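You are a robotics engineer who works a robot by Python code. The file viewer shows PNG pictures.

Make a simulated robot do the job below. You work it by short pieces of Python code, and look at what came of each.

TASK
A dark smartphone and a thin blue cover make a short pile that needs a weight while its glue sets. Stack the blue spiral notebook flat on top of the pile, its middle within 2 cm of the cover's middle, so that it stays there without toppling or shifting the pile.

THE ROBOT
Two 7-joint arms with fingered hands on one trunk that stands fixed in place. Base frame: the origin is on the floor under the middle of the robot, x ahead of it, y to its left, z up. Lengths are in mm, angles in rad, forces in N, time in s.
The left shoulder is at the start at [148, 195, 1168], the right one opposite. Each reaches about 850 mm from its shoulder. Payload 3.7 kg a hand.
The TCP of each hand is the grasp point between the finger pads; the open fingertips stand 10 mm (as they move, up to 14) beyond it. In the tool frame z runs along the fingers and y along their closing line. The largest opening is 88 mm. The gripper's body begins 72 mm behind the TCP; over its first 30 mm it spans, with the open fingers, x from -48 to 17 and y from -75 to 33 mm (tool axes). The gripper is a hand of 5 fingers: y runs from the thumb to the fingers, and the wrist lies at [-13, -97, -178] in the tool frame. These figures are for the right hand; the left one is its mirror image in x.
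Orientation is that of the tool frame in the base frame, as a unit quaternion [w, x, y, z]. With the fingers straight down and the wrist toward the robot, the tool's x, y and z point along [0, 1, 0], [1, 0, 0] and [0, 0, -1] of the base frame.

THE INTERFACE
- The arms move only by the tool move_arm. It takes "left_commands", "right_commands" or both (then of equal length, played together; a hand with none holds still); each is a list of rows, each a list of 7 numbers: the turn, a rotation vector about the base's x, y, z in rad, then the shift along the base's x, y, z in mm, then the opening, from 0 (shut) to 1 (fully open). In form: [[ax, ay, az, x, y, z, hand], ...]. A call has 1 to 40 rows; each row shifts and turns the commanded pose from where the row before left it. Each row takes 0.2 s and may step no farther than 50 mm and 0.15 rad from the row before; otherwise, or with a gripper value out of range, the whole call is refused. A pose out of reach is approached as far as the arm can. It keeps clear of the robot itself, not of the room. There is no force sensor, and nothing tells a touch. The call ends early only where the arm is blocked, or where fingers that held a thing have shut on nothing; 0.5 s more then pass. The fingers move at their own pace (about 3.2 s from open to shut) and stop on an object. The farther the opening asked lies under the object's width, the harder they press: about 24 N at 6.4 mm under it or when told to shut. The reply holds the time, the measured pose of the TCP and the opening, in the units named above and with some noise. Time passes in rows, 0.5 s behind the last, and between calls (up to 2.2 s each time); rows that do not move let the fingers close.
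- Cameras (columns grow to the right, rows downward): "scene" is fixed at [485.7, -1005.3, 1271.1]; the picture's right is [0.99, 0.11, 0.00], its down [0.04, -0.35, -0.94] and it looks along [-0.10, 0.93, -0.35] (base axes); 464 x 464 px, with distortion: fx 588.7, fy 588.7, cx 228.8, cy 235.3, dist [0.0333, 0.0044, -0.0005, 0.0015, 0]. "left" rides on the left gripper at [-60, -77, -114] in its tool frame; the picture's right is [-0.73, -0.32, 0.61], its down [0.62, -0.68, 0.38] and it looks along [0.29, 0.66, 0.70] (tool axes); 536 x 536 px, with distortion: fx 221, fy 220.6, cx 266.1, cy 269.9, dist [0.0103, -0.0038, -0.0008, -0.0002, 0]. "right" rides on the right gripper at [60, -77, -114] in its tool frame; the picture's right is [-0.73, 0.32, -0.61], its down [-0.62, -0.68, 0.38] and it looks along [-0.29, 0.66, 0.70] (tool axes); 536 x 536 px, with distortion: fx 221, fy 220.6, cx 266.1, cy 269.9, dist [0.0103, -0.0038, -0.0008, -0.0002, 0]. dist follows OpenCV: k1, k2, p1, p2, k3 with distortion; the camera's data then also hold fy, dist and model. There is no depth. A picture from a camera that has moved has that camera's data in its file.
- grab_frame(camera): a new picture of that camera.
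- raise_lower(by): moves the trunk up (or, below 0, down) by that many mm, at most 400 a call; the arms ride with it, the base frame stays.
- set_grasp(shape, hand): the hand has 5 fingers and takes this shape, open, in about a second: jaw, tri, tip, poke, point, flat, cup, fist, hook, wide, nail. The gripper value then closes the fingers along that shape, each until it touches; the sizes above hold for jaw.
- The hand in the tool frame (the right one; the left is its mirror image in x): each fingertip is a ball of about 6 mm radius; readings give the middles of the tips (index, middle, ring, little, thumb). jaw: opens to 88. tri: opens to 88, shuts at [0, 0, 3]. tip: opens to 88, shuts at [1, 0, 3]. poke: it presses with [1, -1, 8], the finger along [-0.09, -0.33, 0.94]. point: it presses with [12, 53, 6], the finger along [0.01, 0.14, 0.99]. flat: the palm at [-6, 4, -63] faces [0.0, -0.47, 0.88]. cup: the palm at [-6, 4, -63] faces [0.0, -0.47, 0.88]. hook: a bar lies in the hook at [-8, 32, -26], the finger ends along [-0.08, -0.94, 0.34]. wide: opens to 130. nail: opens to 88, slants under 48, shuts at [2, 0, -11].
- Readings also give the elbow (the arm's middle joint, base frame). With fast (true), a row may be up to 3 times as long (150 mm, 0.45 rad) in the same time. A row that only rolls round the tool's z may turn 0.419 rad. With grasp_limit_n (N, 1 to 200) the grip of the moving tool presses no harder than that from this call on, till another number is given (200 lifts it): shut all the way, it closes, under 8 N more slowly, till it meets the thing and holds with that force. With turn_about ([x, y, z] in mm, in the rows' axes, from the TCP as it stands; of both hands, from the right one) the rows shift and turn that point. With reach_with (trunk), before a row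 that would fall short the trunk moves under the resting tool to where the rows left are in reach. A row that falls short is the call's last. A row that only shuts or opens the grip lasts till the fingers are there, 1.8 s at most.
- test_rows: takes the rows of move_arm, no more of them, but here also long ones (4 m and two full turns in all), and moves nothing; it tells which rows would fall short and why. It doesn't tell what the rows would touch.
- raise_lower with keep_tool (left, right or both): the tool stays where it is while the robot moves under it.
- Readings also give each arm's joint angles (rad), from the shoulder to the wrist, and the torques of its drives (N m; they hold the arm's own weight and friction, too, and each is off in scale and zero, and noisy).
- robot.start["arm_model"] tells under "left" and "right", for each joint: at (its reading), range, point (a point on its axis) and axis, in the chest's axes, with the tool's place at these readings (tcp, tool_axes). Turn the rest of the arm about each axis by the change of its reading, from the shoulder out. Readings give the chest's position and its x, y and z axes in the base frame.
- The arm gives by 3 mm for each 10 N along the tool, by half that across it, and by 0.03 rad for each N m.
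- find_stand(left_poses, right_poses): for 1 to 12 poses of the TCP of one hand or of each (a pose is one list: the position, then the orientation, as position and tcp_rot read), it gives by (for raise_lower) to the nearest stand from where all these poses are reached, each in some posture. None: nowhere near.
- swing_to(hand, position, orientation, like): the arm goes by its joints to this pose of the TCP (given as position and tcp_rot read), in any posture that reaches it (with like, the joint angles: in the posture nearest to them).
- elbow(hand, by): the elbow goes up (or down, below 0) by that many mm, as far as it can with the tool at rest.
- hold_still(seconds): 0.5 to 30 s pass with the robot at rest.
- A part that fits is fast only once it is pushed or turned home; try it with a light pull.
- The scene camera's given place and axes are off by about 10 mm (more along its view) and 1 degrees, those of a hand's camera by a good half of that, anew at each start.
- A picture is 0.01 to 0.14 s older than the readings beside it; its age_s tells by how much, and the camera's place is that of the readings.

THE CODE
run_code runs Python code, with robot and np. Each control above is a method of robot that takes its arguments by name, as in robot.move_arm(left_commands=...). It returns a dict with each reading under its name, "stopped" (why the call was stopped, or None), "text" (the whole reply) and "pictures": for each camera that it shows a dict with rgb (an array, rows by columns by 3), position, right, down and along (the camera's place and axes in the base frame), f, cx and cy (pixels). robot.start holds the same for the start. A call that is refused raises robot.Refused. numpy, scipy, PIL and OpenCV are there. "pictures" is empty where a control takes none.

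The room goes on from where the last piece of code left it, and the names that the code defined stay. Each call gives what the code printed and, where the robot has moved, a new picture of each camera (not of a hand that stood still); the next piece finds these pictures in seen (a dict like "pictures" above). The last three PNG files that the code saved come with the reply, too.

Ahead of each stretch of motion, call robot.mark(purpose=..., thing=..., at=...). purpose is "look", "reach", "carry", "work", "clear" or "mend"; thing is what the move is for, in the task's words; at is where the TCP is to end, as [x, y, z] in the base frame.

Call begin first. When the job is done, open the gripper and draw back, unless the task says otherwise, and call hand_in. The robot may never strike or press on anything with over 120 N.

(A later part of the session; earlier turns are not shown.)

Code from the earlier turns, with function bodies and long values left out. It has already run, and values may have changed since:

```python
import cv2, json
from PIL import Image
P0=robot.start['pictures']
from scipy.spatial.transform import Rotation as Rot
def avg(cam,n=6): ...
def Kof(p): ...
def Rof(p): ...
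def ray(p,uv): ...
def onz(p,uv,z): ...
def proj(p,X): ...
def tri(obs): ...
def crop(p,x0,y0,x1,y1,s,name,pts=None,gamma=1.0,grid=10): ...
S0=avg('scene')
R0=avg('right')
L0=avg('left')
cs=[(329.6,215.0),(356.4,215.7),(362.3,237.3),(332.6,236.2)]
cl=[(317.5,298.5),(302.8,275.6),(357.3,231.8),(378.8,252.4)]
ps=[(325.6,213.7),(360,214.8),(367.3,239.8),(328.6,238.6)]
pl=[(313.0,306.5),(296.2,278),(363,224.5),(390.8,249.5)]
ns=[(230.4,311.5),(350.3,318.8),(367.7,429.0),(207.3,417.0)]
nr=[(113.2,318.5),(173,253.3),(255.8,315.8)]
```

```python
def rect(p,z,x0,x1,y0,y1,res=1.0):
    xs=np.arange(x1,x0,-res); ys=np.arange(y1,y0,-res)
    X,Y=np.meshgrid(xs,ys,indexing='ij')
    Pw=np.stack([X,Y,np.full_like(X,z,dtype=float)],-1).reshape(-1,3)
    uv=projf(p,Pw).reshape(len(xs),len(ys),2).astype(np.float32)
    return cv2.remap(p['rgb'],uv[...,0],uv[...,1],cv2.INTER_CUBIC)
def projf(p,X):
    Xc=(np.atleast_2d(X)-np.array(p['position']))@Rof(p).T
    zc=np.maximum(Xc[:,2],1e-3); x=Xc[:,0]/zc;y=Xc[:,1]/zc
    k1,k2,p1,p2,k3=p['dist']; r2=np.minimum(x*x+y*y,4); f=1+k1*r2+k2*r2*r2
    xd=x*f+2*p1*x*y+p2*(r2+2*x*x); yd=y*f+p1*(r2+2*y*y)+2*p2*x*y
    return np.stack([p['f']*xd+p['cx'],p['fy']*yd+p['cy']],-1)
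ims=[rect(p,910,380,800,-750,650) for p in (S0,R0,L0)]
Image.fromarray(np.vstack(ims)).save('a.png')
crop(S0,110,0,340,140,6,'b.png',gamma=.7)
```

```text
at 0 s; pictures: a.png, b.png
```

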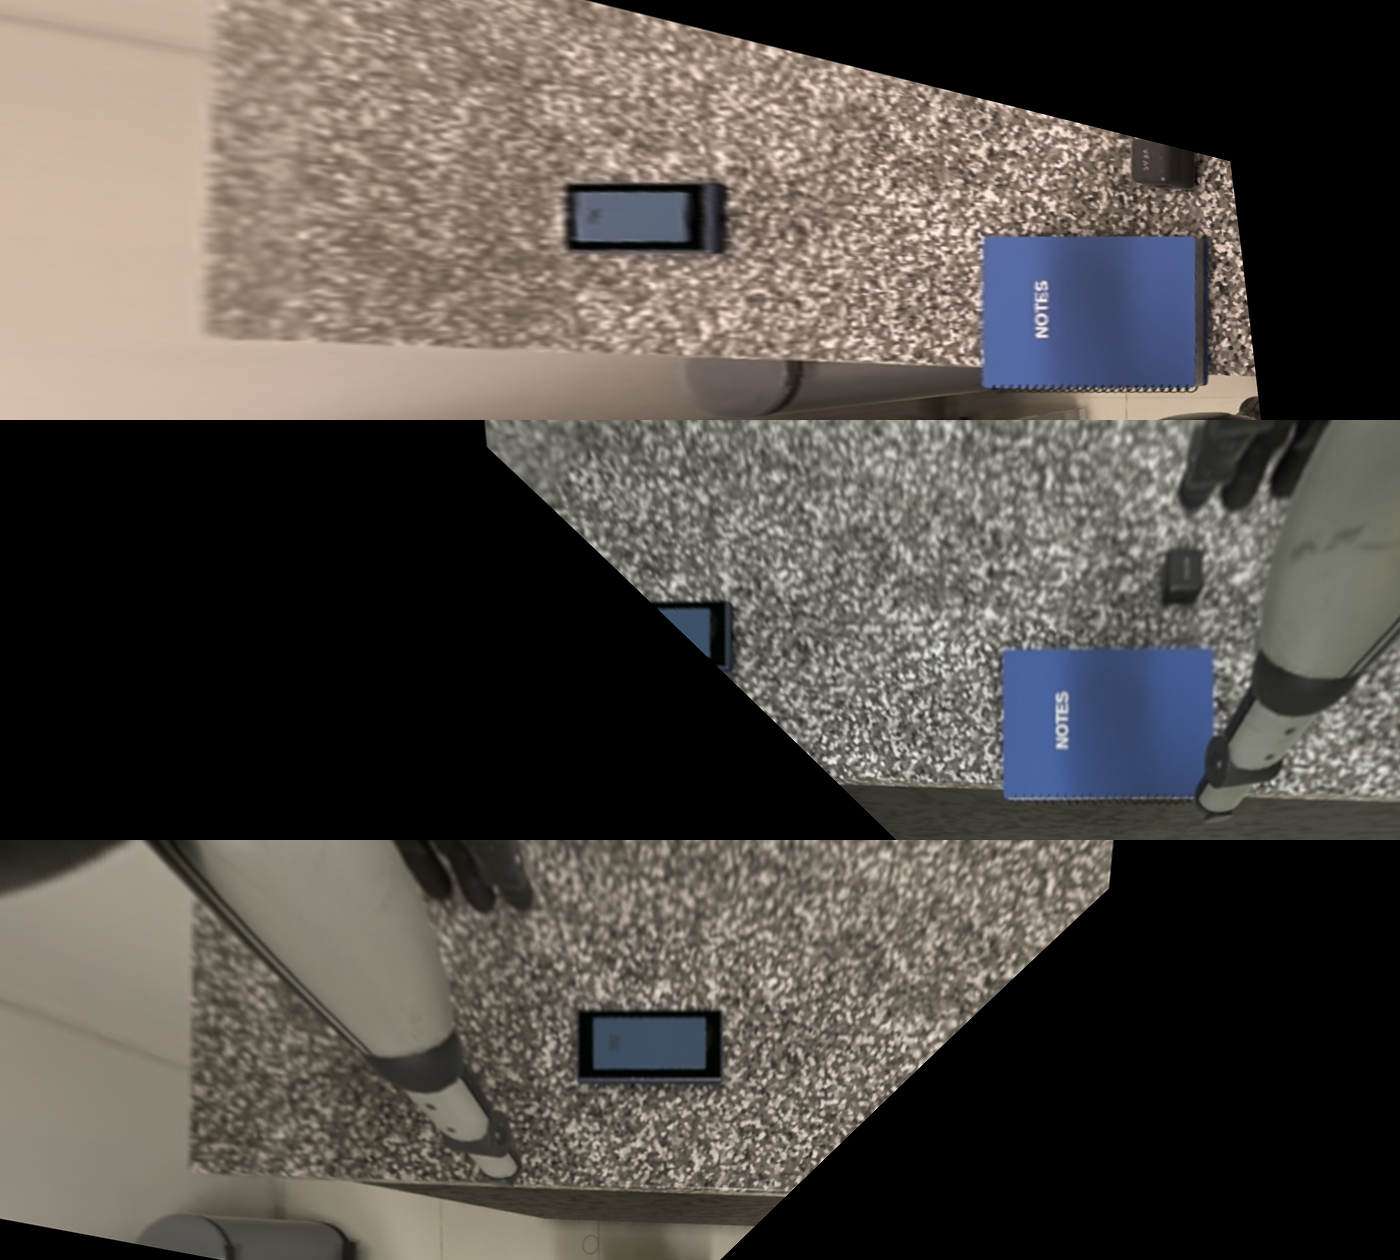

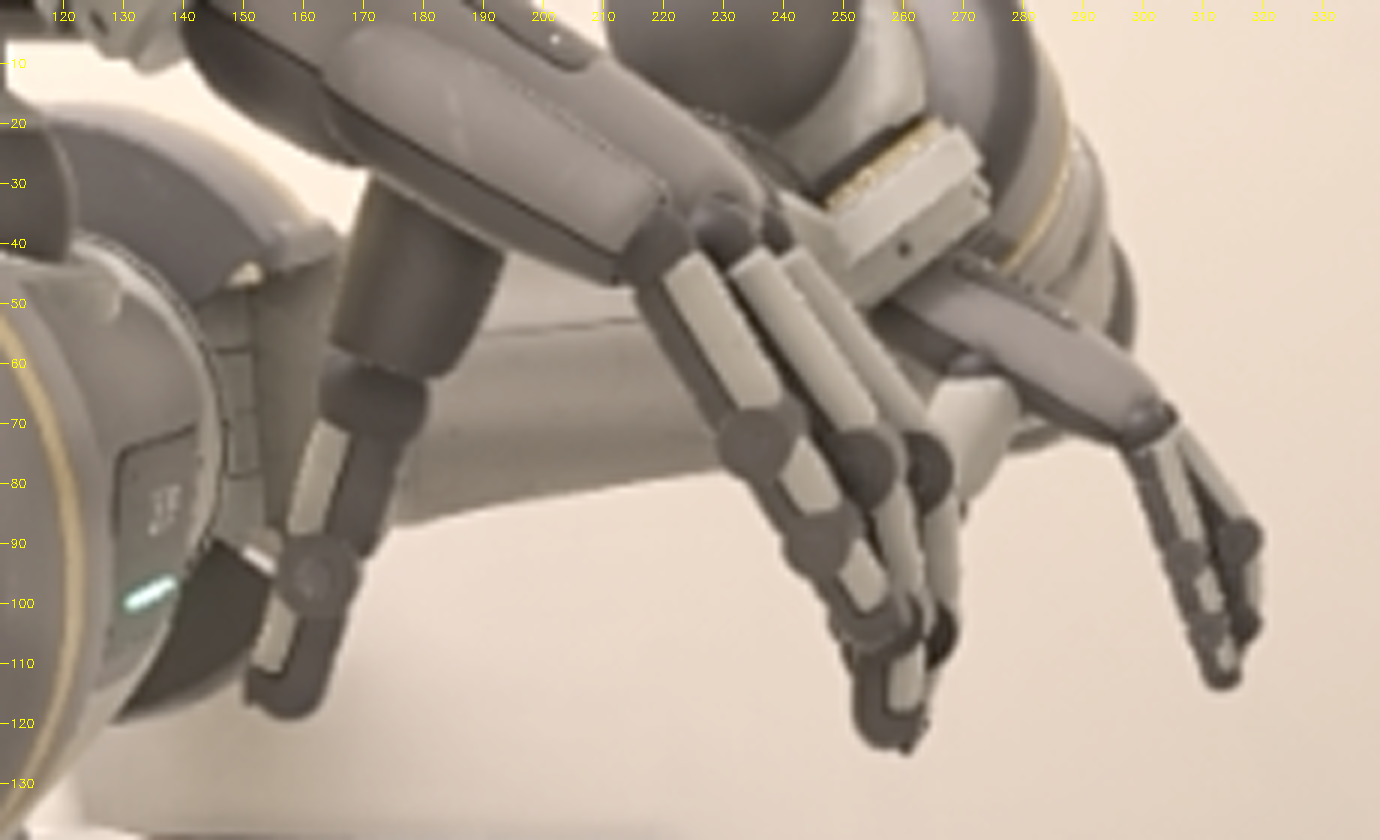

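```python
from scipy.optimize import least_squares
def gray(im,s=1.5):
    g=cv2.cvtColor(im,cv2.COLOR_RGB2GRAY).astype(np.float32)
    return cv2.GaussianBlur(g,(0,0),s)-cv2.GaussianBlur(g,(0,0),10)
def match(pa,pb,z,centres,h=25,sr=30,thr=.45,qa=None,qb=None,box=(380,900,-800,650)):
    # pa,pb: cameras used for rectification; returns pixel pairs
    x0,x1,y0,y1=box
    ra=rect(pa,z,*box);rb=rect(pb,z,*box);A=gray(ra);B=gray(rb);out=[]
    for x,y in centres:
        i=int(x1-x);j=int(y1-y)
        if i-h-sr<0 or j-h-sr<0 or i+h+sr>=A.shape[0] or j+h+sr>=A.shape[1]: continue
        if (ra[i-h:i+h+1,j-h:j+h+1].sum(-1)==0).mean()>.01 or (rb[i-h:i+h+1,j-h:j+h+1].sum(-1)==0).mean()>.01: continue
        c=cv2.matchTemplate(B[i-h-sr:i+h+sr+1,j-h-sr:j+h+sr+1],A[i-h:i+h+1,j-h:j+h+1],cv2.TM_CCOEFF_NORMED)
        _,m,_,(v,u)=cv2.minMaxLoc(c)
        if m<thr or u in(0,2*sr) or v in (0,2*sr): continue
        du=.5*(c[u-1,v]-c[u+1,v])/(c[u-1,v]-2*m+c[u+1,v]);dv=.5*(c[u,v-1]-c[u,v+1])/(c[u,v-1]-2*m+c[u,v+1])
        Xa=np.array([x1-i,y1-j,z],float);Xb=Xa-np.array([u+du-sr,v+dv-sr,0])
        out.append((projf(pa,Xa)[0],projf(pb,Xb)[0],Xa,Xb,m))
    return out
def free(x,y):
    if x<445+0.04*y+32: return False
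    if 520<x<655 and -110<y<115: return False
    if x<600 and -600<y<-300: return False
    if 580<x<700 and -580<y<-450: return False
    return y<420
cen=[(x,y) for x in range(470,820,35) for y in range(-620,420,35) if free(x,y)]
mSR=match(S0,R0,910,cen);mSL=match(S0,L0,910,cen);mRL=match(R0,L0,910,cen)
for m in (mSR,mSL,mRL):
    print(len(m)); 
    for a in m[::max(1,len(m)//8)]: print(a[2],a[3]-a[2],round(a[4],2))
```

```text
59
[ 470. -270.  910.] [ 3.635 -1.173  0.   ] 0.95
[ 540. -270.  910.] [ 2.326 -1.083  0.   ] 0.94
[ 575. -200.  910.] [ 1.351 -2.117  0.   ] 0.94
[ 610. -305.  910.] [ 1.375 -0.208  0.   ] 0.95
[ 645. -410.  910.] [1.341 1.122 0.   ] 0.93
[ 645. -165.  910.] [-0.548 -2.678  0.   ] 0.95
[ 680. -130.  910.] [-1.988 -3.669  0.   ] 0.94
[715. -95. 910.] [-2.693 -4.39   0.   ] 0.91
[750.  45. 910.] [-5.34  -7.967  0.   ] 0.81
79
[ 505. -130.  910.] [8.613 7.395 0.   ] 0.91
[505. 255. 910.] [ 8.37  13.903  0.   ] 0.68
[540. 290. 910.] [ 8.78  15.146  0.   ] 0.73
[575. 325. 910.] [ 9.487 15.128  0.   ] 0.72
[610. 360. 910.] [10.353 16.155  0.   ] 0.68
[645. 185. 910.] [11.89  12.278  0.   ] 0.52
[680. -60. 910.] [12.597  8.571  0.   ] 0.89
[ 715. -165.  910.] [13.207  6.11   0.   ] 0.78
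[715. 150. 910.] [12.605 12.822  0.   ] 0.57
67
[ 540. -165.  910.] [7.2   9.667 0.   ] 0.95
[ 610. -130.  910.] [10.506 10.87   0.   ] 0.93
[ 680. -235.  910.] [13.296  6.167  0.   ] 0.95
[ 715. -340.  910.] [13.83   1.641  0.   ] 0.94
[715. -60. 910.] [16.952 14.196  0.   ] 0.94
[ 750. -270.  910.] [16.918  4.154  0.   ] 0.91
[750.  10. 910.] [19.614 18.103  0.   ] 0.91
[ 785. -235.  910.] [19.24   5.313  0.   ] 0.92
[785.  45. 910.] [22.701 20.309  0.   ] 0.89
at 0 s; pictures: none, as the robot has not moved
```

```python
def pose(r,h):
    q=r[h+'_tcp_rot']; return np.array(r[h+'_position'],float),Rot.from_quat([q[1],q[2],q[3],q[0]]).as_matrix()
def tips(r,h):
    p,R=pose(r,h); return p+np.array(r[h+'_fingertips'])@R.T
st=robot.start
def crop2(p,x0,y0,x1,y1,s,name,balls=(),lines=(),gamma=.6,rad=6):
    crop(p,x0,y0,x1,y1,s,name,gamma=gamma)
    im=np.array(Image.open(name))
    f=lambda uv:(int(round((uv[0]-x0+.5)*s)),int(round((uv[1]-y0+.5)*s)))
    for X in balls:
        d=X-p['position'];d/=np.linalg.norm(d);a=np.cross(d,[0.3,0.2,1]);a/=np.linalg.norm(a);b=np.cross(d,a)
        t=np.linspace(0,2*np.pi,40);uv=projf(p,X+rad*(np.outer(np.cos(t),a)+np.outer(np.sin(t),b)))
        cv2.polylines(im,[np.array([f(u) for u in uv],np.int32)],True,(255,0,0),1)
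    for L in lines:
        L=np.array(L,float);pts=np.vstack([np.linspace(L[i],L[i+1],20) for i in range(len(L)-1)])
        cv2.polylines(im,[np.array([f(u) for u in projf(p,pts)],np.int32)],False,(0,255,0),1)
    Image.fromarray(im).save(name)
crop2(S0,140,80,330,135,8,'a.png',np.vstack([tips(st,'right'),tips(st,'left')]))
crop2(R0,205,235,325,410,7,'b.png',tips(st,'right'))
crop2(L0,205,235,325,410,7,'c.png',tips(st,'left'))
print(projf(S0,tips(st,'right')),projf(S0,tips(st,'left')),projf(R0,tips(st,'right')),projf(L0,tips(st,'left')),sep='\n')
```

```text
[[264.71  115.84 ]
 [263.856 119.567]
 [263.742 118.822]
 [260.7   101.823]
 [162.318 113.915]]
[[317.145 111.061]
 [317.193 110.172]
 [316.55  107.282]
 [316.317  96.893]
 [259.567 109.27 ]]
[[277.07  261.361]
 [288.283 272.714]
 [302.355 281.048]
 [327.725 285.308]
 [229.002 391.693]]
[[251.47  258.918]
 [240.003 269.439]
 [226.314 279.289]
 [201.501 282.106]
 [296.958 388.578]]
at 0 s; pictures: a.png, b.png, c.png
```

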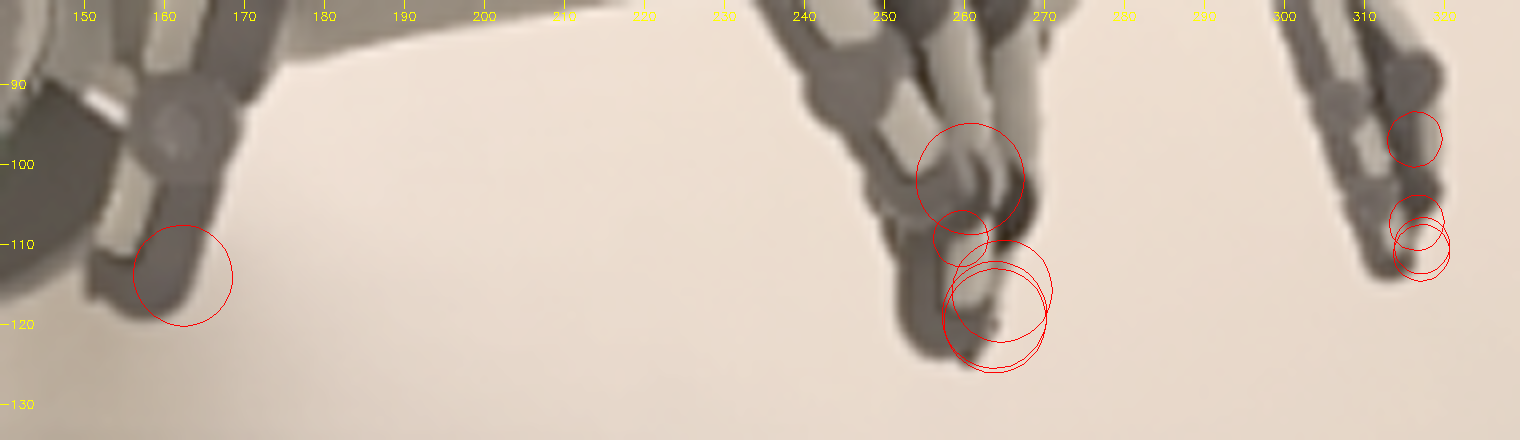

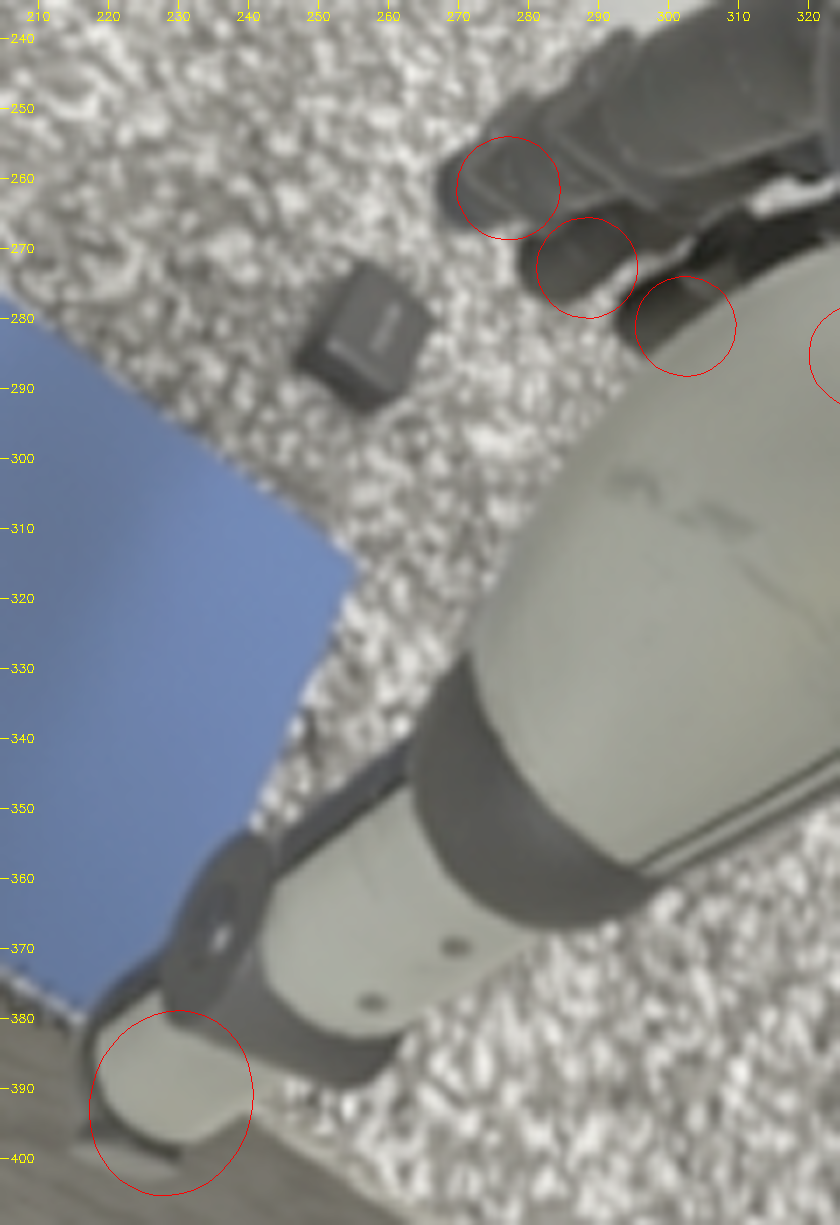

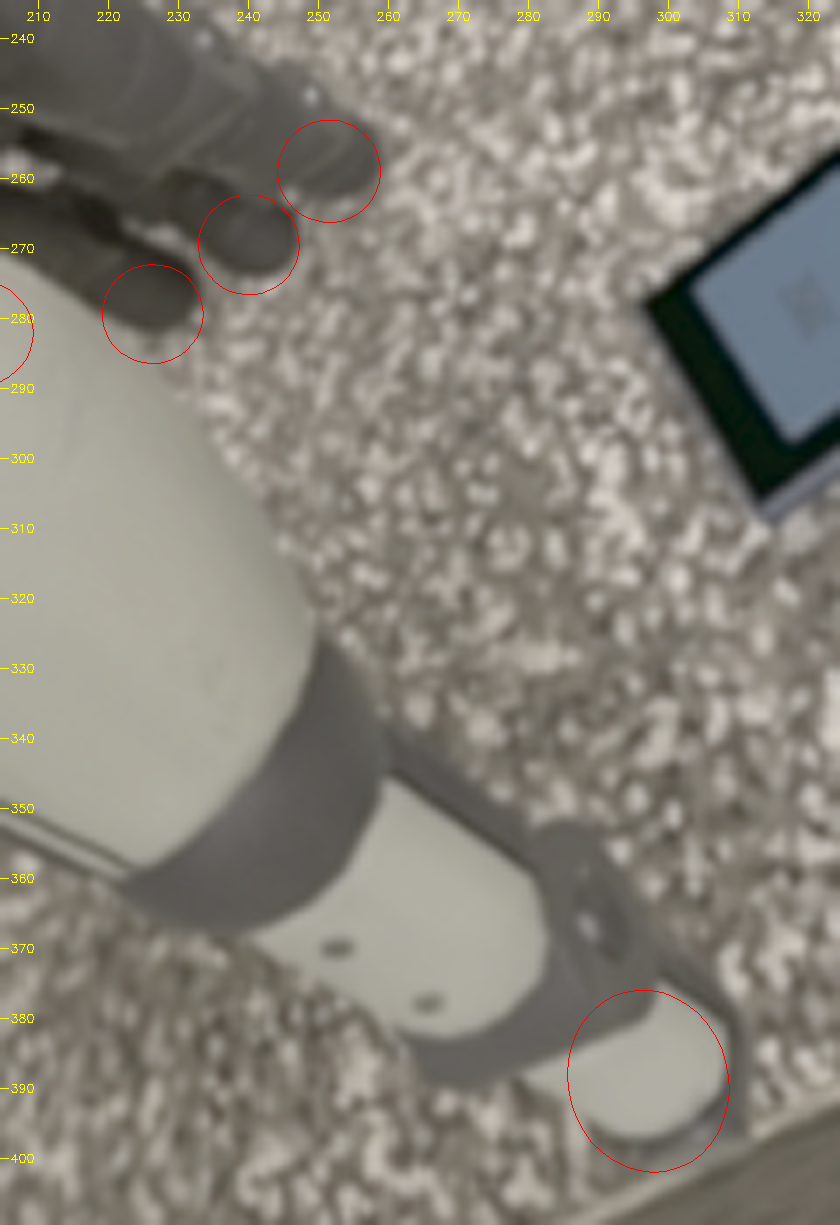

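```python
def corr(p,d):
    q=dict(p);R=Rof(p); q['position']=np.array(p['position'])+R.T@d[:3]
    R2=Rot.from_rotvec(d[3:]).as_matrix()@R; q['right'],q['down'],q['along']=R2; return q
def rays(p,uv):
    n=cv2.undistortPoints(np.array(uv,float).reshape(-1,1,2),Kof(p),np.array(p['dist'],float))[:,0]
    return np.c_[n,np.ones(len(n))]@Rof(p)
def onzs(p,uv,z):
    d=rays(p,uv);o=np.array(p['position']);return o+d*((z-o[2])/d[:,2])[:,None]
IDX={'scene':0,'right':6,'left':12}
S0['cam']='scene';R0['cam']='right';L0['cam']='left'
def C(p,x=None):
    x=CAL if x is None else x; i=IDX[p['cam']]; return corr(p,x[i:i+6])
pairs=[(S0,R0,mSR),(S0,L0,mSL),(R0,L0,mRL)]
tr=tips(st,'right');tl=tips(st,'left')
anch=[(S0,tr[4],(157.4,113.5),.8),(S0,tr[2],(257.6,118.3),1),(S0,tl[0],(313,111.3),.8),
      (R0,tr[0],(274,260),1.2),(R0,tr[1],(285.2,271.7),1.2),(R0,tr[2],(299.5,279.5),1.2),
      (L0,tl[0],(252.6,256.5),1.2),(L0,tl[1],(240.5,267.5),1.2),(L0,tl[2],(226.3,275.8),1.2)]
def res(x):
    r=[x[0:3]/[7,7,14],x[3:6]/.012,x[6:9]/[4,4,7],x[9:12]/.008,x[12:15]/[4,4,7],x[15:18]/.008]
    for pa,pb,m in pairs:
        m=[a for a in m if a[4]>.75]
        A=onzs(C(pa,x),[a[0] for a in m],x[18]);B=onzs(C(pb,x),[a[1] for a in m],x[18])
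        r.append(((A-B)[:,:2]/.7).ravel())
    for p,X,uv,s in anch: r.append((projf(C(p,x),X)[0]-uv)/s)
    return np.concatenate(r)
x0=np.zeros(19);x0[18]=910
sol=least_squares(res,x0,loss='soft_l1',x_scale=[1,1,1,.002,.002,.002]*3+[1]);CAL=sol.x
print(CAL,np.sqrt(np.diag(np.linalg.inv(sol.jac.T@sol.jac))),np.std(sol.fun),sol.fun[:18],sol.fun[-18:],sep='\n')
S,Rr,L=C(S0),C(R0),C(L0);ZT=CAL[18]
for a,b in zip(cs,cl): print('cover',tri([(S,a),(L,b)]))
for a,b in zip(ps,pl): print('phone',tri([(S,a),(L,b)]))
nr=[(112.2,317.8),(173.2,252.6),(256.2,315.6)]
for a,b in zip(ns,nr): print('nb',tri([(S,a),(Rr,b)]))
print('nb bottom',onzs(S,[(207.5,425.5),(367,438)],ZT))
print('edge',onzs(S,[(218,428),(213,450),(246.8,312.5),(284,168)],ZT))
```

```text
[  3.767   3.319  -8.053  -0.002  -0.002   0.      2.321   1.15   -7.532
  -0.005   0.002  -0.01   -1.86    0.775   2.239   0.008  -0.007  -0.006
 904.671]
[1.58  0.747 2.646 0.001 0.002 0.001 0.768 0.659 0.847 0.002 0.002 0.001
 0.739 0.668 1.033 0.002 0.002 0.002 1.06 ]
0.2820945139258851
[ 0.538  0.474 -0.575 -0.153 -0.195  0.017  0.58   0.287 -1.076 -0.616
  0.243 -1.275 -0.465  0.194  0.32   0.98  -0.931 -0.72 ]
[ 0.843 -0.242  0.217 -0.179 -0.149  0.05   0.186  1.131 -0.006  0.399
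 -0.537  0.478 -0.624 -0.284 -0.216 -0.489  0.093  0.983]
cover (array([564.665,  58.738, 914.71 ]), [np.float64(0.6), np.float64(0.6)])
cover (array([615.003,  58.756, 915.573]), [np.float64(0.1), np.float64(0.1)])
cover (array([615.391, -52.646, 914.472]), [np.float64(0.8), np.float64(0.8)])
cover (array([565.016, -52.541, 913.967]), [np.float64(0.2), np.float64(0.2)])
phone (array([558.398,  71.991, 912.963]), [np.float64(0.1), np.float64(0.1)])
phone (array([622.566,  71.891, 912.852]), [np.float64(0.5), np.float64(0.5)])
phone (array([621.125, -66.127, 914.518]), [np.float64(0.6), np.float64(0.6)])
phone (array([557.515, -65.926, 914.278]), [np.float64(0.1), np.float64(0.1)])
nb (array([ 419.989, -349.889,  916.776]), [np.float64(0.2), np.float64(0.2)])
nb (array([ 570.226, -348.921,  915.102]), [np.float64(0.1), np.float64(0.1)])
nb (array([ 567.636, -560.492,  916.785]), [np.float64(0.5), np.float64(0.5)])
nb bottom [[ 420.383 -556.917  904.671]
 [ 568.699 -557.427  904.671]]
edge [[ 430.744 -559.376  904.671]
 [ 430.032 -589.433  904.671]
 [ 439.431 -327.41   904.671]
 [ 471.114  456.058  904.671]]
at 0 s; pictures: none, as the robot has not moved
```

```python
from scipy.spatial.transform import Slerp
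def Rtool(pitch,yaw=0,roll=0):
    R0_=np.array([[0,0,1],[1,0,0],[0,1,0]],float) # x->+y, y->up, z->+x
    return (Rot.from_euler('z',yaw,degrees=True)*Rot.from_euler('y',pitch,degrees=True)*Rot.from_euler('x',roll,degrees=True)).as_matrix()@R0_
def quat(R):
    q=Rot.from_matrix(R).as_quat(); return [q[3],q[0],q[1],q[2]]
def torows(p0,R0_,wps):
    rows=[];p=np.array(p0,float);R=R0_
    for q,Rq,g in wps:
        rows.append([*map(float,Rot.from_matrix(Rq@R.T).as_rotvec()),*map(float,np.array(q)-p),float(g)]);p=np.array(q,float);R=Rq
    return rows
pR,RR=pose(st,'right')
wps=[((385,-454,911),Rtool(0),.35),((424,-454,911),Rtool(0),.35),((410,-454,911),Rtool(0),.35),((430,-454,975),Rtool(0),.35),((480,-220,975),Rtool(0),.35),((528,3,970),Rtool(5),.35),((528,3,938),Rtool(10),.35),((525,3,945),Rtool(30),.35),((450,3,980),Rtool(30),.35)]
print(robot.test_rows(right_commands=torows(pR,RR,wps))['text'])
print(robot.find_stand(right_poses=[[*map(float,w[0]),*map(float,quat(w[1]))] for w in wps])['text'])
```

```text
right hand would fall short: row 6, 7, 8, 9 (row 6: the arm would meet the robot's body; short by 133.0 mm and 0.052 rad; another posture of the arm reaches the last pose; with reach_with the robot looks for a place from which the rows are in reach)
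right fingertips at the last pose, as now bent (base frame): [[476.0, 8.0, 1022.0], [477.0, -6.0, 1022.0], [475.0, -20.0, 1024.0], [460.0, -33.0, 1030.0], [425.0, 3.0, 937.0]]
by: 0.0
at 0 s; pictures: scene
```

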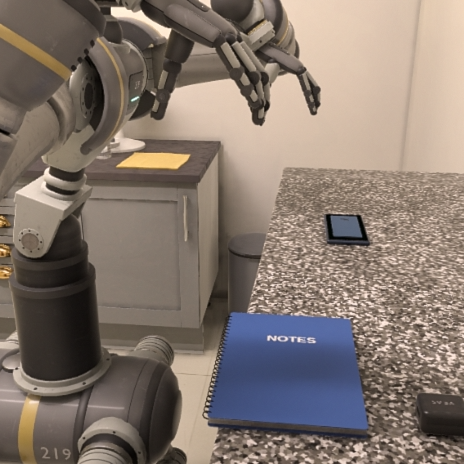

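```python
AM=st['arm_model']['right']
def fk(q,chest=None,axes=None,am=AM):
    chest=np.array(st['chest position']) if chest is None else np.array(chest); A=np.array(st['chest axes'] if axes is None else axes).T
    R=np.eye(3);t=np.zeros(3);pts=[]
    for i in range(7):
        p=np.array(am['point'][i]);a=np.array(am['axis'][i]);a=a/np.linalg.norm(a)
        pts.append(R@p+t)
        Ri=Rot.from_rotvec(a*(q[i]-am['at'][i])).as_matrix()
        t=R@(p-Ri@p)+t;R=R@Ri
    return chest+A@(R@np.array(am['tcp'])+t),A@R@np.array(am['tool_axes']).T,chest+np.array(pts)@A.T
print(fk(st['right_joint angles']))
lo,hi=np.array(AM['range']).T
def ik(p,R,q0,w=0.01):
    def f(q):
        P,Q,_=fk(q);return np.r_[(P-p)/100,Rot.from_matrix(Q@R.T).as_rotvec(),w*(q-q0)]
    s=least_squares(f,np.clip(q0,lo+.01,hi-.01),bounds=(lo,hi));return s.x,np.linalg.norm(s.fun[:6])
rng=np.random.default_rng(0)
for name,p,R in [('grasp',(424,-454,911),Rtool(0)),('place',(528,3,938),Rtool(10))]:
    out=[]
    for i in range(25):
        q,e=ik(np.array(p),R,rng.uniform(lo,hi),w=.001)
        if e<.005: out.append((q,fk(q)[2][3],fk(q)[2][5]))
    print(name)
    for q,e,w in sorted(out,key=lambda a:a[1][2]): print(q.round(2),e.round(),w.round())
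for yaw in (0,10,20,30,40):
    c=np.array([590,3,0]);d=np.array([np.cos(np.radians(yaw)),np.sin(np.radians(yaw)),0]);b=c-62*d
    w2=wps[:4]+[((480,-220,975),Rtool(0,yaw/2),.35),(b+[0,0,970],Rtool(5,yaw),.35),(b+[0,0,938],Rtool(10,yaw),.35),(b+[0,0,945],Rtool(30,yaw),.35),(b-60*d+[0,0,970],Rtool(30,yaw),.35)]
    print(yaw,robot.test_rows(right_commands=torows(pR,RR,w2))['text'])
```

```text
(array([ 407.228, -437.366, 1181.034]), array([[-0.001,  1.   , -0.003],
       [ 1.   ,  0.001, -0.001],
       [-0.002, -0.003, -1.   ]]), array([[ 148.766, -124.8  , 1168.164],
       [ 148.766, -194.8  , 1168.164],
       [ 146.603, -290.837, 1140.75 ],
       [ 158.058, -521.984, 1100.872],
       [ 212.653, -517.948, 1187.841],
       [ 310.862, -449.783, 1359.208],
       [ 343.86 , -449.821, 1315.178]]))
grasp
[ 0.17 -0.09  1.1   1.75 -0.77  1.18  1.29] [ 107. -192.  837.] [ 246. -467.  814.]
[ 0.55 -0.19  1.51  1.75 -1.15  1.52  1.53] [ 221. -160.  844.] [ 246. -467.  814.]
[ 0.04 -0.    0.94  1.75  2.57 -1.07 -2.  ] [  66. -218.  845.] [ 246. -467.  814.]
[ 0.6  -0.19  1.56  1.75 -1.19  1.57  1.55] [ 235. -160.  847.] [ 246. -467.  814.]
[ 0.83 -0.17  1.81  1.75  1.77 -1.8  -1.52] [ 300. -168.  871.] [ 246. -467.  814.]
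[ 1.01 -0.1   2.01  1.75  1.63 -2.01 -1.49] [ 347. -187.  899.] [ 246. -467.  814.]
[ 1.01 -0.1   2.01  1.75  1.63 -2.01 -1.49] [ 347. -187.  899.] [ 246. -467.  814.]
[-0.34  0.42  0.5   1.75 -2.86 -0.98 -2.7 ] [ -17. -343.  919.] [ 246. -467.  814.]
[-0.34  0.42  0.5   1.75 -2.86 -0.98 -2.7 ] [ -17. -343.  919.] [ 246. -467.  814.]
[-0.42  0.58  0.37  1.75 -2.6  -1.06 -2.91] [ -18. -387.  952.] [ 246. -467.  814.]
[-0.43  0.6   0.36  1.75 -2.57 -1.07 -2.93] [ -18. -393.  956.] [ 246. -467.  814.]
[-0.46  0.67  0.31  1.75 -2.48 -1.11 -3.  ] [ -14. -409.  970.] [ 246. -467.  814.]
[-0.46  0.67  0.31  1.75 -2.48 -1.11 -3.  ] [ -14. -409.  970.] [ 246. -467.  814.]
[-0.48  0.72  0.28  1.75  0.72  1.15  0.09] [ -10. -420.  980.] [ 246. -467.  814.]
[ 2.97  1.72  2.44  1.75  1.38  1.82 -0.28] [ 135. -521. 1097.] [ 246. -467.  814.]
[ 0.25  1.46 -1.18  1.75  1.43  1.89 -0.3 ] [ 154. -523. 1103.] [ 246. -467.  814.]
[ 0.93  1.46 -1.92  1.75 -1.65 -1.97  2.84] [ 176. -523. 1109.] [ 246. -467.  814.]
[ 1.    1.46 -2.01  1.75  1.5   1.98 -0.31] [ 178. -523. 1110.] [ 246. -467.  814.]
[ 1.06  1.46 -2.07  1.75 -1.64 -1.99  2.84] [ 180. -522. 1111.] [ 246. -467.  814.]
[ 1.2   1.45 -2.22  1.75  1.52  2.01 -0.31] [ 186. -522. 1112.] [ 246. -467.  814.]
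place
[ 0.21  0.18 -0.8   2.01  1.16  0.81 -1.42] [ 127. -234.  837.] [336. -10. 874.]
[ 0.24  0.21 -0.83  2.01 -1.95 -0.85  1.7 ] [ 135. -241.  838.] [336. -10. 873.]
[ 0.27  0.23 -0.87  2.01  1.23  0.89 -1.46] [ 145. -250.  839.] [336. -10. 874.]
[ 0.08  0.03 -0.64  2.01  0.91  0.63 -1.25] [  86. -188.  840.] [336. -10. 874.]
[ 0.33  0.28 -0.94  2.01 -1.85 -0.97  1.65] [ 164. -264.  842.] [336. -10. 873.]
[ 0.5   0.38 -1.13  2.01  1.43  1.17 -1.54] [ 214. -293.  855.] [336. -10. 874.]
[ 0.54  0.4  -1.18  2.01  1.46  1.21 -1.54] [ 225. -297.  859.] [336. -10. 874.]
[ 0.59  0.41 -1.23  2.01 -1.65 -1.26  1.59] [ 237. -302.  864.] [336. -10. 873.]
[-0.1  -0.27 -0.41  2.01  0.13  0.43 -0.61] [ 39. -95. 869.] [336. -10. 873.]
[-0.15 -0.4  -0.33  2.01  2.86 -0.44  2.9 ] [ 31. -56. 888.] [336. -10. 874.]
[-0.15 -0.4  -0.33  2.01  2.86 -0.44  2.9 ] [ 31. -56. 888.] [336. -10. 874.]
[-0.15 -0.4  -0.33  2.01  2.86 -0.44  2.9 ] [ 31. -56. 888.] [336. -10. 874.]
[-0.15 -0.4  -0.33  2.01 -0.28  0.44 -0.24] [ 31. -56. 888.] [336. -10. 873.]
[-0.15 -0.4  -0.33  2.01 -0.28  0.44 -0.24] [ 31. -56. 888.] [336. -10. 873.]
[-0.15 -0.4  -0.33  2.01 -0.28  0.44 -0.24] [ 31. -56. 888.] [336. -10. 873.]
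[ 1.35  0.36 -2.06  2.01 -1.19 -2.01  1.7 ] [ 413. -287.  986.] [336. -10. 873.]
0 right hand would fall short: row 6, 7, 8, 9 (row 6: the arm would meet the robot's body; short by 133.0 mm and 0.052 rad; another posture of the arm reaches the last pose; with reach_with the robot looks for a place from which the rows are in reach)
right fingertips at the last pose, as now bent (base frame): [[494.0, 8.0, 1012.0], [495.0, -6.0, 1012.0], [493.0, -20.0, 1014.0], [478.0, -33.0, 1020.0], [443.0, 3.0, 927.0]]
10 right hand would fall short: row 6, 7, 8, 9 (row 6: the arm would meet the robot's body; short by 41.0 mm and 0.017 rad; another posture of the arm reaches the last pose; with reach_with the robot looks for a place from which the rows are in reach)
right fingertips at the last pose, as now bent (base frame): [[494.0, -9.0, 1012.0], [498.0, -22.0, 1012.0], [498.0, -36.0, 1014.0], [486.0, -52.0, 1020.0], [446.0, -22.0, 927.0]]
20 right hand would fall short: row 9 (row 9: joint 4 at its end (1 is at the shoulder); short by 8.0 mm and 0.0 rad; the last pose is in reach with the trunk moved by 50.0 mm; with reach_with the robot looks for a place from which the rows are in reach)
right fingertips at the last pose, as now bent (base frame): [[498.0, -25.0, 1012.0], [504.0, -38.0, 1012.0], [506.0, -52.0, 1014.0], [497.0, -69.0, 1020.0], [452.0, -47.0, 927.0]]
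30 every row is in reach
right fingertips at the last pose, as now bent (base frame): [[504.0, -41.0, 1012.0], [512.0, -52.0, 1012.0], [517.0, -65.0, 1014.0], [511.0, -84.0, 1020.0], [463.0, -70.0, 927.0]]
40 every row is in reach
right fingertips at the last pose, as now bent (base frame): [[513.0, -55.0, 1012.0], [523.0, -65.0, 1012.0], [530.0, -77.0, 1014.0], [527.0, -97.0, 1020.0], [478.0, -91.0, 927.0]]
at 0 s; pictures: scene
```

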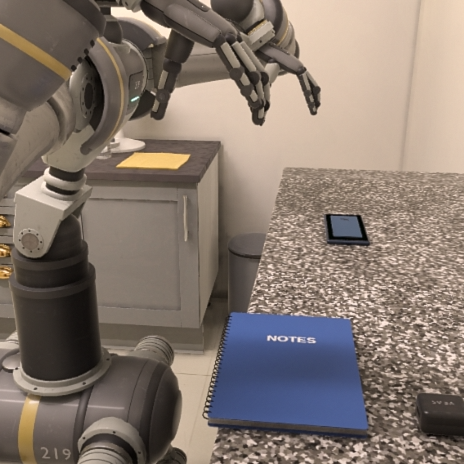

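```python
q0=np.array(st['right_joint angles'])
HP=np.array([[5,55,9],[-23,56,6],[-40,54,-12],[0,-56,7],[60,-77,-114],[0,0,0],[-13,-97,-178]],float)
def edge_x(y): return 434.7+(y+454)*0.0395
def clear(P):
    dx=edge_x(P[:,1])-20-P[:,0];dz=P[:,2]-917
    return np.where((dx>0)&(dz>0),np.hypot(dx,dz),np.maximum(dx,dz)).min()
for pg,pit in (((370,-454,925),5),((375,-454,912),0)):
  for like in ([-0.34,0.42,0.5,1.75,0.28,0.98,0.44],[-0.48,0.72,0.28,1.75,0.72,1.15,0.09],[-0.5,1.0,0.1,1.75,1.1,1.3,-.1]):
    q1,e=ik(np.array(pg),Rtool(pit),np.array(like));print(q1.round(2),round(e,4))
    for s in np.linspace(0,1,11):
        p,R,pts=fk(q0+(q1-q0)*s);print('  ',round(s,1),p.round(),R[:,2].round(2),pts[3].round(),round(clear(p+HP@R.T)))
```

```text
[-0.55  0.38  0.6   1.89  0.3   0.95  0.48] 0.0
   0.0 [ 407. -437. 1181.] [-0. -0. -1.] [ 158. -522. 1101.] 255
   0.1 [ 463. -447. 1158.] [ 0.18  0.11 -0.98] [ 149. -514. 1070.] 224
   0.2 [ 508. -467. 1134.] [ 0.36  0.17 -0.92] [ 135. -504. 1042.] 192
   0.3 [ 537. -492. 1108.] [ 0.53  0.17 -0.83] [ 117. -491. 1016.] 158
   0.4 [ 551. -517. 1079.] [ 0.67  0.12 -0.73] [  96. -475.  994.] 124
   0.5 [ 549. -537. 1050.] [ 0.78  0.05 -0.63] [  71. -457.  976.] 89
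   0.6 [ 533. -548. 1021.] [ 0.86 -0.03 -0.52] [  44. -436.  963.] 55
   0.7 [ 506. -546.  994.] [ 0.91 -0.08 -0.4 ] [  15. -414.  954.] 24
   0.8 [ 468. -529.  968.] [ 0.95 -0.1  -0.29] [ -14. -389.  950.] -4
   0.9 [ 423. -498.  945.] [ 0.98 -0.07 -0.18] [ -43. -363.  952.] -7
   1.0 [ 370. -454.  925.] [ 1.    0.   -0.09] [ -70. -335.  958.] 43
[-0.74  0.68  0.42  1.89  0.72  1.13  0.12] 0.0
   0.0 [ 407. -437. 1181.] [-0. -0. -1.] [ 158. -522. 1101.] 255
   0.1 [ 465. -436. 1155.] [ 0.15  0.1  -0.98] [ 149. -517. 1079.] 223
   0.2 [ 513. -442. 1127.] [ 0.3   0.17 -0.94] [ 136. -511. 1060.] 186
   0.3 [ 547. -453. 1096.] [ 0.45  0.19 -0.87] [ 119. -503. 1042.] 148
   0.4 [ 567. -467. 1063.] [ 0.58  0.19 -0.79] [  99. -494. 1027.] 109
   0.5 [ 570. -480. 1031.] [ 0.7   0.15 -0.7 ] [  76. -483. 1016.] 70
   0.6 [ 558. -489.  999.] [ 0.8   0.1  -0.59] [  51. -472. 1009.] 34
   0.7 [ 530. -492.  972.] [ 0.88  0.05 -0.48] [  23. -459. 1006.] 3
   0.8 [ 489. -488.  949.] [ 0.94  0.02 -0.35] [  -4. -445. 1008.] -22
   0.9 [ 435. -475.  933.] [ 0.97 -0.   -0.22] [ -32. -430. 1014.] -15
   1.0 [ 370. -454.  925.] [ 1.    0.   -0.09] [ -60. -413. 1025.] 43
[-0.88  0.94  0.3   1.89  0.99  1.35 -0.09] 0.0001
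   0.0 [ 407. -437. 1181.] [-0. -0. -1.] [ 158. -522. 1101.] 255
   0.1 [ 469. -428. 1155.] [ 0.14  0.09 -0.99] [ 150. -519. 1087.] 223
   0.2 [ 519. -425. 1125.] [ 0.28  0.16 -0.95] [ 139. -516. 1075.] 186
   0.3 [ 556. -426. 1093.] [ 0.41  0.21 -0.89] [ 125. -512. 1065.] 146
   0.4 [ 578. -432. 1058.] [ 0.55  0.22 -0.81] [ 108. -507. 1056.] 104
   0.5 [ 584. -440. 1024.] [ 0.67  0.21 -0.71] [  89. -502. 1051.] 64
   0.6 [ 573. -448.  991.] [ 0.77  0.18 -0.61] [  69. -496. 1049.] 26
   0.7 [ 544. -454.  963.] [ 0.86  0.13 -0.49] [  47. -490. 1050.] -6
   0.8 [ 500. -458.  941.] [ 0.93  0.09 -0.36] [  25. -483. 1055.] -30
   0.9 [ 441. -458.  928.] [ 0.97  0.04 -0.23] [   2. -476. 1063.] -20
   1.0 [ 370. -454.  925.] [ 1.    0.   -0.09] [ -19. -468. 1076.] 43
[-0.46  0.38  0.55  1.79  0.29  1.06  0.47] 0.0
   0.0 [ 407. -437. 1181.] [-0. -0. -1.] [ 158. -522. 1101.] 255
   0.1 [ 466. -449. 1160.] [ 0.2   0.12 -0.97] [ 150. -514. 1070.] 226
   0.2 [ 513. -472. 1139.] [ 0.39  0.18 -0.9 ] [ 138. -504. 1041.] 195
   0.3 [ 544. -500. 1114.] [ 0.56  0.17 -0.81] [ 121. -490. 1015.] 163
   0.4 [ 559. -529. 1085.] [ 0.7   0.11 -0.7 ] [ 102. -474.  991.] 128
   0.5 [ 557. -551. 1055.] [ 0.81  0.03 -0.58] [  79. -456.  971.] 92
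   0.6 [ 541. -563. 1024.] [ 0.88 -0.05 -0.46] [  54. -435.  956.] 57
   0.7 [ 513. -559.  993.] [ 0.93 -0.1  -0.34] [  28. -412.  944.] 23
   0.8 [ 475. -539.  964.] [ 0.97 -0.12 -0.22] [   1. -387.  938.] -8
   0.9 [ 429. -503.  936.] [ 0.99 -0.08 -0.1 ] [ -26. -360.  936.] -18
   1.0 [ 375. -454.  912.] [1. 0. 0.] [ -52. -332.  938.] 33
[-0.63  0.68  0.33  1.79  0.7   1.23  0.12] 0.0
   0.0 [ 407. -437. 1181.] [-0. -0. -1.] [ 158. -522. 1101.] 255
   0.1 [ 469. -438. 1157.] [ 0.16  0.11 -0.98] [ 150. -517. 1079.] 224
   0.2 [ 519. -446. 1131.] [ 0.33  0.18 -0.93] [ 139. -510. 1059.] 189
   0.3 [ 556. -461. 1101.] [ 0.48  0.2  -0.85] [ 124. -503. 1041.] 152
   0.4 [ 577. -477. 1069.] [ 0.62  0.18 -0.76] [ 106. -493. 1025.] 113
   0.5 [ 582. -493. 1035.] [ 0.74  0.14 -0.66] [  85. -483. 1011.] 74
   0.6 [ 570. -503. 1002.] [ 0.84  0.08 -0.54] [  62. -471. 1002.] 36
   0.7 [ 541. -505.  972.] [ 0.91  0.03 -0.42] [  37. -458.  995.] 2
   0.8 [ 499. -497.  946.] [ 0.96 -0.   -0.28] [  10. -444.  993.] -27
   0.9 [ 443. -480.  925.] [ 0.99 -0.01 -0.14] [ -16. -428.  995.] -28
   1.0 [ 375. -454.  912.] [1. 0. 0.] [ -43. -412. 1001.] 33
[-0.73  0.95  0.16  1.79  0.97  1.46 -0.09] 0.0
   0.0 [ 407. -437. 1181.] [-0. -0. -1.] [ 158. -522. 1101.] 255
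   0.1 [ 472. -429. 1157.] [ 0.15  0.1  -0.98] [ 151. -519. 1088.] 225
   0.2 [ 526. -427. 1129.] [ 0.3   0.17 -0.94] [ 142. -516. 1075.] 189
   0.3 [ 567. -431. 1098.] [ 0.44  0.22 -0.87] [ 130. -512. 1064.] 149
   0.4 [ 591. -439. 1064.] [ 0.58  0.23 -0.78] [ 116. -507. 1054.] 108
   0.5 [ 599. -449. 1028.] [ 0.71  0.21 -0.68] [ 100. -502. 1047.] 67
   0.6 [ 588. -458.  994.] [ 0.81  0.17 -0.56] [  81. -497. 1041.] 27
   0.7 [ 559. -464.  963.] [ 0.89  0.12 -0.43] [  62. -490. 1039.] -7
   0.8 [ 512. -465.  937.] [ 0.95  0.07 -0.3 ] [  41. -484. 1040.] -35
   0.9 [ 450. -461.  920.] [ 0.99  0.03 -0.15] [  19. -477. 1044.] -34
   1.0 [ 375. -454.  912.] [1. 0. 0.] [  -2. -469. 1051.] 33
at 0 s; pictures: none, as the robot has not moved
```

```python
for pg,pit in (((365,-454,1000),10),((375,-454,1015),15),((350,-454,985),10)):
  for like in ([-0.5,0.6,0.5,2.1,0.6,0.9,0.2],):
    q1,e=ik(np.array(pg),Rtool(pit),np.array(like));print(pg,pit,q1.round(2),round(e,4))
    for s in np.linspace(0,1,11):
        p,R,pts=fk(q0+(q1-q0)*s);print('  ',round(s,1),p.round(),R[:,2].round(2),pts[3].round(),pts[5].round(),round(clear(p+HP@R.T)))
r=robot.test_rows(right_commands=torows(pR,RR,wps[:2]));print({k:v for k,v in r.items() if k!='pictures'})
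```

```text
(365, -454, 1000) 10 [-0.85  0.52  0.74  2.15  0.63  0.8   0.31] 0.0001
   0.0 [ 407. -437. 1181.] [-0. -0. -1.] [ 158. -522. 1101.] [ 311. -450. 1359.] 255
   0.1 [ 457. -437. 1154.] [ 0.14  0.09 -0.98] [ 147. -516. 1075.] [ 335. -463. 1314.] 222
   0.2 [ 495. -442. 1127.] [ 0.29  0.15 -0.94] [ 130. -507. 1052.] [ 350. -474. 1265.] 187
   0.3 [ 522. -451. 1100.] [ 0.44  0.18 -0.88] [ 108. -497. 1032.] [ 357. -482. 1214.] 154
   0.4 [ 535. -464. 1075.] [ 0.57  0.17 -0.81] [  82. -485. 1017.] [ 354. -488. 1163.] 122
   0.5 [ 535. -476. 1051.] [ 0.68  0.14 -0.72] [  53. -471. 1006.] [ 342. -491. 1113.] 93
   0.6 [ 521. -485. 1031.] [ 0.78  0.09 -0.62] [  22. -455. 1002.] [ 322. -492. 1066.] 68
   0.7 [ 496. -489. 1016.] [ 0.86  0.04 -0.51] [ -10. -438. 1003.] [ 293. -489. 1024.] 48
   0.8 [ 460. -485. 1005.] [ 0.92  0.   -0.4 ] [ -43. -419. 1011.] [ 258. -484.  987.] 35
   0.9 [ 416. -474. 1000.] [ 0.96 -0.01 -0.29] [ -73. -399. 1024.] [ 218. -477.  958.] 28
   1.0 [ 365. -454. 1000.] [ 0.98  0.   -0.17] [-102. -377. 1043.] [ 173. -467.  935.] 59
(375, -454, 1015) 15 [-0.89  0.53  0.82  2.22  0.66  0.66  0.33] 0.0001
   0.0 [ 407. -437. 1181.] [-0. -0. -1.] [ 158. -522. 1101.] [ 311. -450. 1359.] 255
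   0.1 [ 453. -436. 1153.] [ 0.13  0.09 -0.99] [ 146. -516. 1076.] [ 333. -461. 1315.] 223
   0.2 [ 489. -439. 1126.] [ 0.27  0.14 -0.95] [ 129. -508. 1053.] [ 347. -470. 1268.] 188
   0.3 [ 513. -447. 1101.] [ 0.41  0.17 -0.9 ] [ 106. -498. 1034.] [ 352. -478. 1220.] 155
   0.4 [ 526. -457. 1076.] [ 0.53  0.16 -0.83] [  80. -486. 1020.] [ 348. -482. 1172.] 125
   0.5 [ 526. -468. 1055.] [ 0.65  0.14 -0.75] [  50. -473. 1011.] [ 336. -485. 1126.] 98
   0.6 [ 514. -477. 1037.] [ 0.74  0.09 -0.66] [  18. -458. 1008.] [ 317. -486. 1083.] 75
   0.7 [ 492. -481. 1024.] [ 0.82  0.05 -0.57] [ -14. -441. 1011.] [ 290. -484. 1045.] 58
   0.8 [ 460. -479. 1015.] [ 0.88  0.01 -0.47] [ -46. -423. 1021.] [ 257. -480. 1012.] 46
   0.9 [ 420. -470. 1013.] [ 0.93 -0.01 -0.36] [ -77. -403. 1036.] [ 219. -474.  986.] 42
   1.0 [ 375. -454. 1015.] [ 0.97  0.   -0.26] [-105. -382. 1057.] [ 178. -467.  967.] 63
(350, -454, 985) 10 [-0.87  0.5   0.71  2.11  0.61  0.87  0.32] 0.0
   0.0 [ 407. -437. 1181.] [-0. -0. -1.] [ 158. -522. 1101.] [ 311. -450. 1359.] 255
   0.1 [ 458. -437. 1153.] [ 0.15  0.1  -0.98] [ 146. -516. 1074.] [ 336. -464. 1313.] 221
   0.2 [ 498. -444. 1124.] [ 0.3   0.16 -0.94] [ 129. -507. 1051.] [ 352. -476. 1262.] 185
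   0.3 [ 524. -455. 1096.] [ 0.44  0.18 -0.88] [ 107. -496. 1031.] [ 359. -485. 1209.] 149
   0.4 [ 537. -468. 1068.] [ 0.57  0.17 -0.8 ] [  80. -484. 1015.] [ 355. -491. 1155.] 115
   0.5 [ 535. -481. 1042.] [ 0.69  0.13 -0.71] [  50. -469. 1005.] [ 342. -495. 1103.] 84
   0.6 [ 520. -491. 1020.] [ 0.78  0.08 -0.62] [  18. -453. 1001.] [ 320. -495. 1054.] 57
   0.7 [ 491. -494. 1003.] [ 0.86  0.03 -0.51] [ -15. -435. 1003.] [ 289. -492. 1010.] 35
   0.8 [ 453. -490.  991.] [ 0.92 -0.   -0.4 ] [ -47. -416. 1012.] [ 250. -487.  972.] 20
   0.9 [ 405. -476.  985.] [ 0.96 -0.02 -0.29] [ -79. -395. 1027.] [ 206. -478.  942.] 22
   1.0 [ 350. -454.  985.] [ 0.98  0.   -0.17] [-107. -372. 1047.] [ 158. -467.  920.] 69
{'stopped': None, 'text': 'every row is in reach\nright fingertips at the last pose, as now bent (base frame): [[426.0, -449.0, 961.0], [427.0, -463.0, 962.0], [424.0, -477.0, 962.0], [408.0, -490.0, 960.0], [425.0, -454.0, 862.0]]', 'every row is in reach': '', 'right fingertips at the last pose, as now bent (base frame)': [[426.0, -449.0, 961.0], [427.0, -463.0, 962.0], [424.0, -477.0, 962.0], [408.0, -490.0, 960.0], [425.0, -454.0, 862.0]]}
at 0 s; pictures: scene
```

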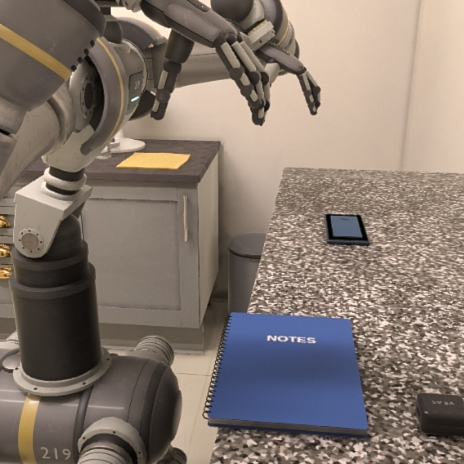

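```python
pg=np.array([372,-454,1015.]);q1,e=ik(pg,Rtool(12),np.array([-0.5,0.6,0.5,2.1,0.6,0.9,0.2]))
print(q1,min(clear(fk(q0+(q1-q0)*s)[0]+HP@fk(q0+(q1-q0)*s)[1].T) for s in np.linspace(0,1,21)))
robot.mark(purpose="reach",thing="blue spiral notebook",at=[405,-454,911])
r=robot.swing_to(hand='right',position=pg.tolist(),orientation=[float(a) for a in quat(Rtool(12))],like=q1.tolist())
print(r['text'])
p,R=pose(r,'right')
print(robot.test_rows(right_commands=torows(p,R,wps))['text'])
```

```text
[-0.87   0.523  0.795  2.197  0.656  0.718  0.322] 41.46485390949557
Traceback (most recent call last):
  File "code12", line 5, in <module>
    r=robot.swing_to(hand='right',position=pg.tolist(),orientation=[float(a) for a in quat(Rtool(12))],like=q1.tolist())
Refused: it found no way there; nothing moved
at 0 s; pictures: scene
```

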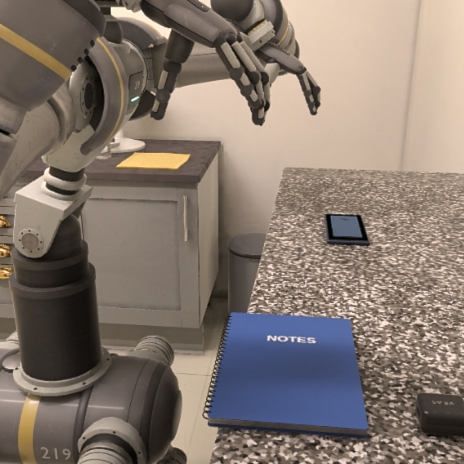

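```python
tail=[((375,-454,1000),Rtool(10),.35)]+wps[:8]
for name,mid in [('straight',[]),
  ('yaw+20',[((400,-445,1090),Rtool(45,20),1),((385,-450,1030),Rtool(20,20),1)]),
  ('yaw-20',[((400,-445,1090),Rtool(45,-20),1),((385,-450,1030),Rtool(20,-20),1)]),
  ('yaw-35',[((400,-470,1090),Rtool(45,-35),1),((385,-470,1030),Rtool(20,-35),1)]),
  ('in',[((410,-380,1090),Rtool(45,0),1),((395,-380,1030),Rtool(20,0),1)]),
  ('out',[((410,-520,1090),Rtool(45,0),1),((395,-520,1030),Rtool(20,0),1)]),
  ('arc',[(fk(q0+(q1-q0)*s)[0],fk(q0+(q1-q0)*s)[1],1) for s in np.linspace(.1,.9,9)]),
  ]:
    print(name,len(mid),robot.test_rows(right_commands=torows(pR,RR,mid+tail))['text'].split('\n')[0])
```

```text
straight 0 right hand would fall short: row 7, 8, 9 (row 7: the arm would meet the robot's body; short by 132.0 mm and 0.052 rad; another posture of the arm reaches the last pose; with reach_with the robot looks for a place from which the rows are in reach)
yaw+20 2 right hand would fall short: row 9, 10, 11 (row 9: the arm would meet the robot's body; short by 133.0 mm and 0.052 rad; another posture of the arm reaches the last pose; with reach_with the robot looks for a place from which the rows are in reach)
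yaw-20 2 right hand would fall short: row 1, 2, 3, 4, 5, 6, 9, 10, 11 (row 1: joint 4 at its end (1 is at the shoulder); short by 40.0 mm and 0.367 rad; another posture of the arm reaches the last pose; with reach_with the robot looks for a place from which the rows are in reach)
yaw-35 2 right hand would fall short: row 1, 2, 3, 4, 5, 6, 7, 8, 9, 10, 11 (row 1: joint 4 at its end (1 is at the shoulder); short by 46.0 mm and 0.471 rad; another posture of the arm reaches the last pose; with reach_with the robot looks for a place from which the rows are in reach)
in 2 right hand would fall short: row 1, 2, 3, 4, 5, 11 (row 1: joint 4 at its end (1 is at the shoulder); short by 47.0 mm and 0.349 rad; another posture of the arm reaches the last pose; with reach_with the robot looks for a place from which the rows are in reach)
out 2 right hand would fall short: row 9, 10, 11 (row 9: the arm would meet the robot's body; short by 133.0 mm and 0.052 rad; another posture of the arm reaches the last pose; with reach_with the robot looks for a place from which the rows are in reach)
arc 9 right hand would fall short: row 16, 17, 18 (row 16: the arm would meet the robot's body; short by 133.0 mm and 0.052 rad; another posture of the arm reaches the last pose; with reach_with the robot looks for a place from which the rows are in reach)
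at 0 s; pictures: scene
```

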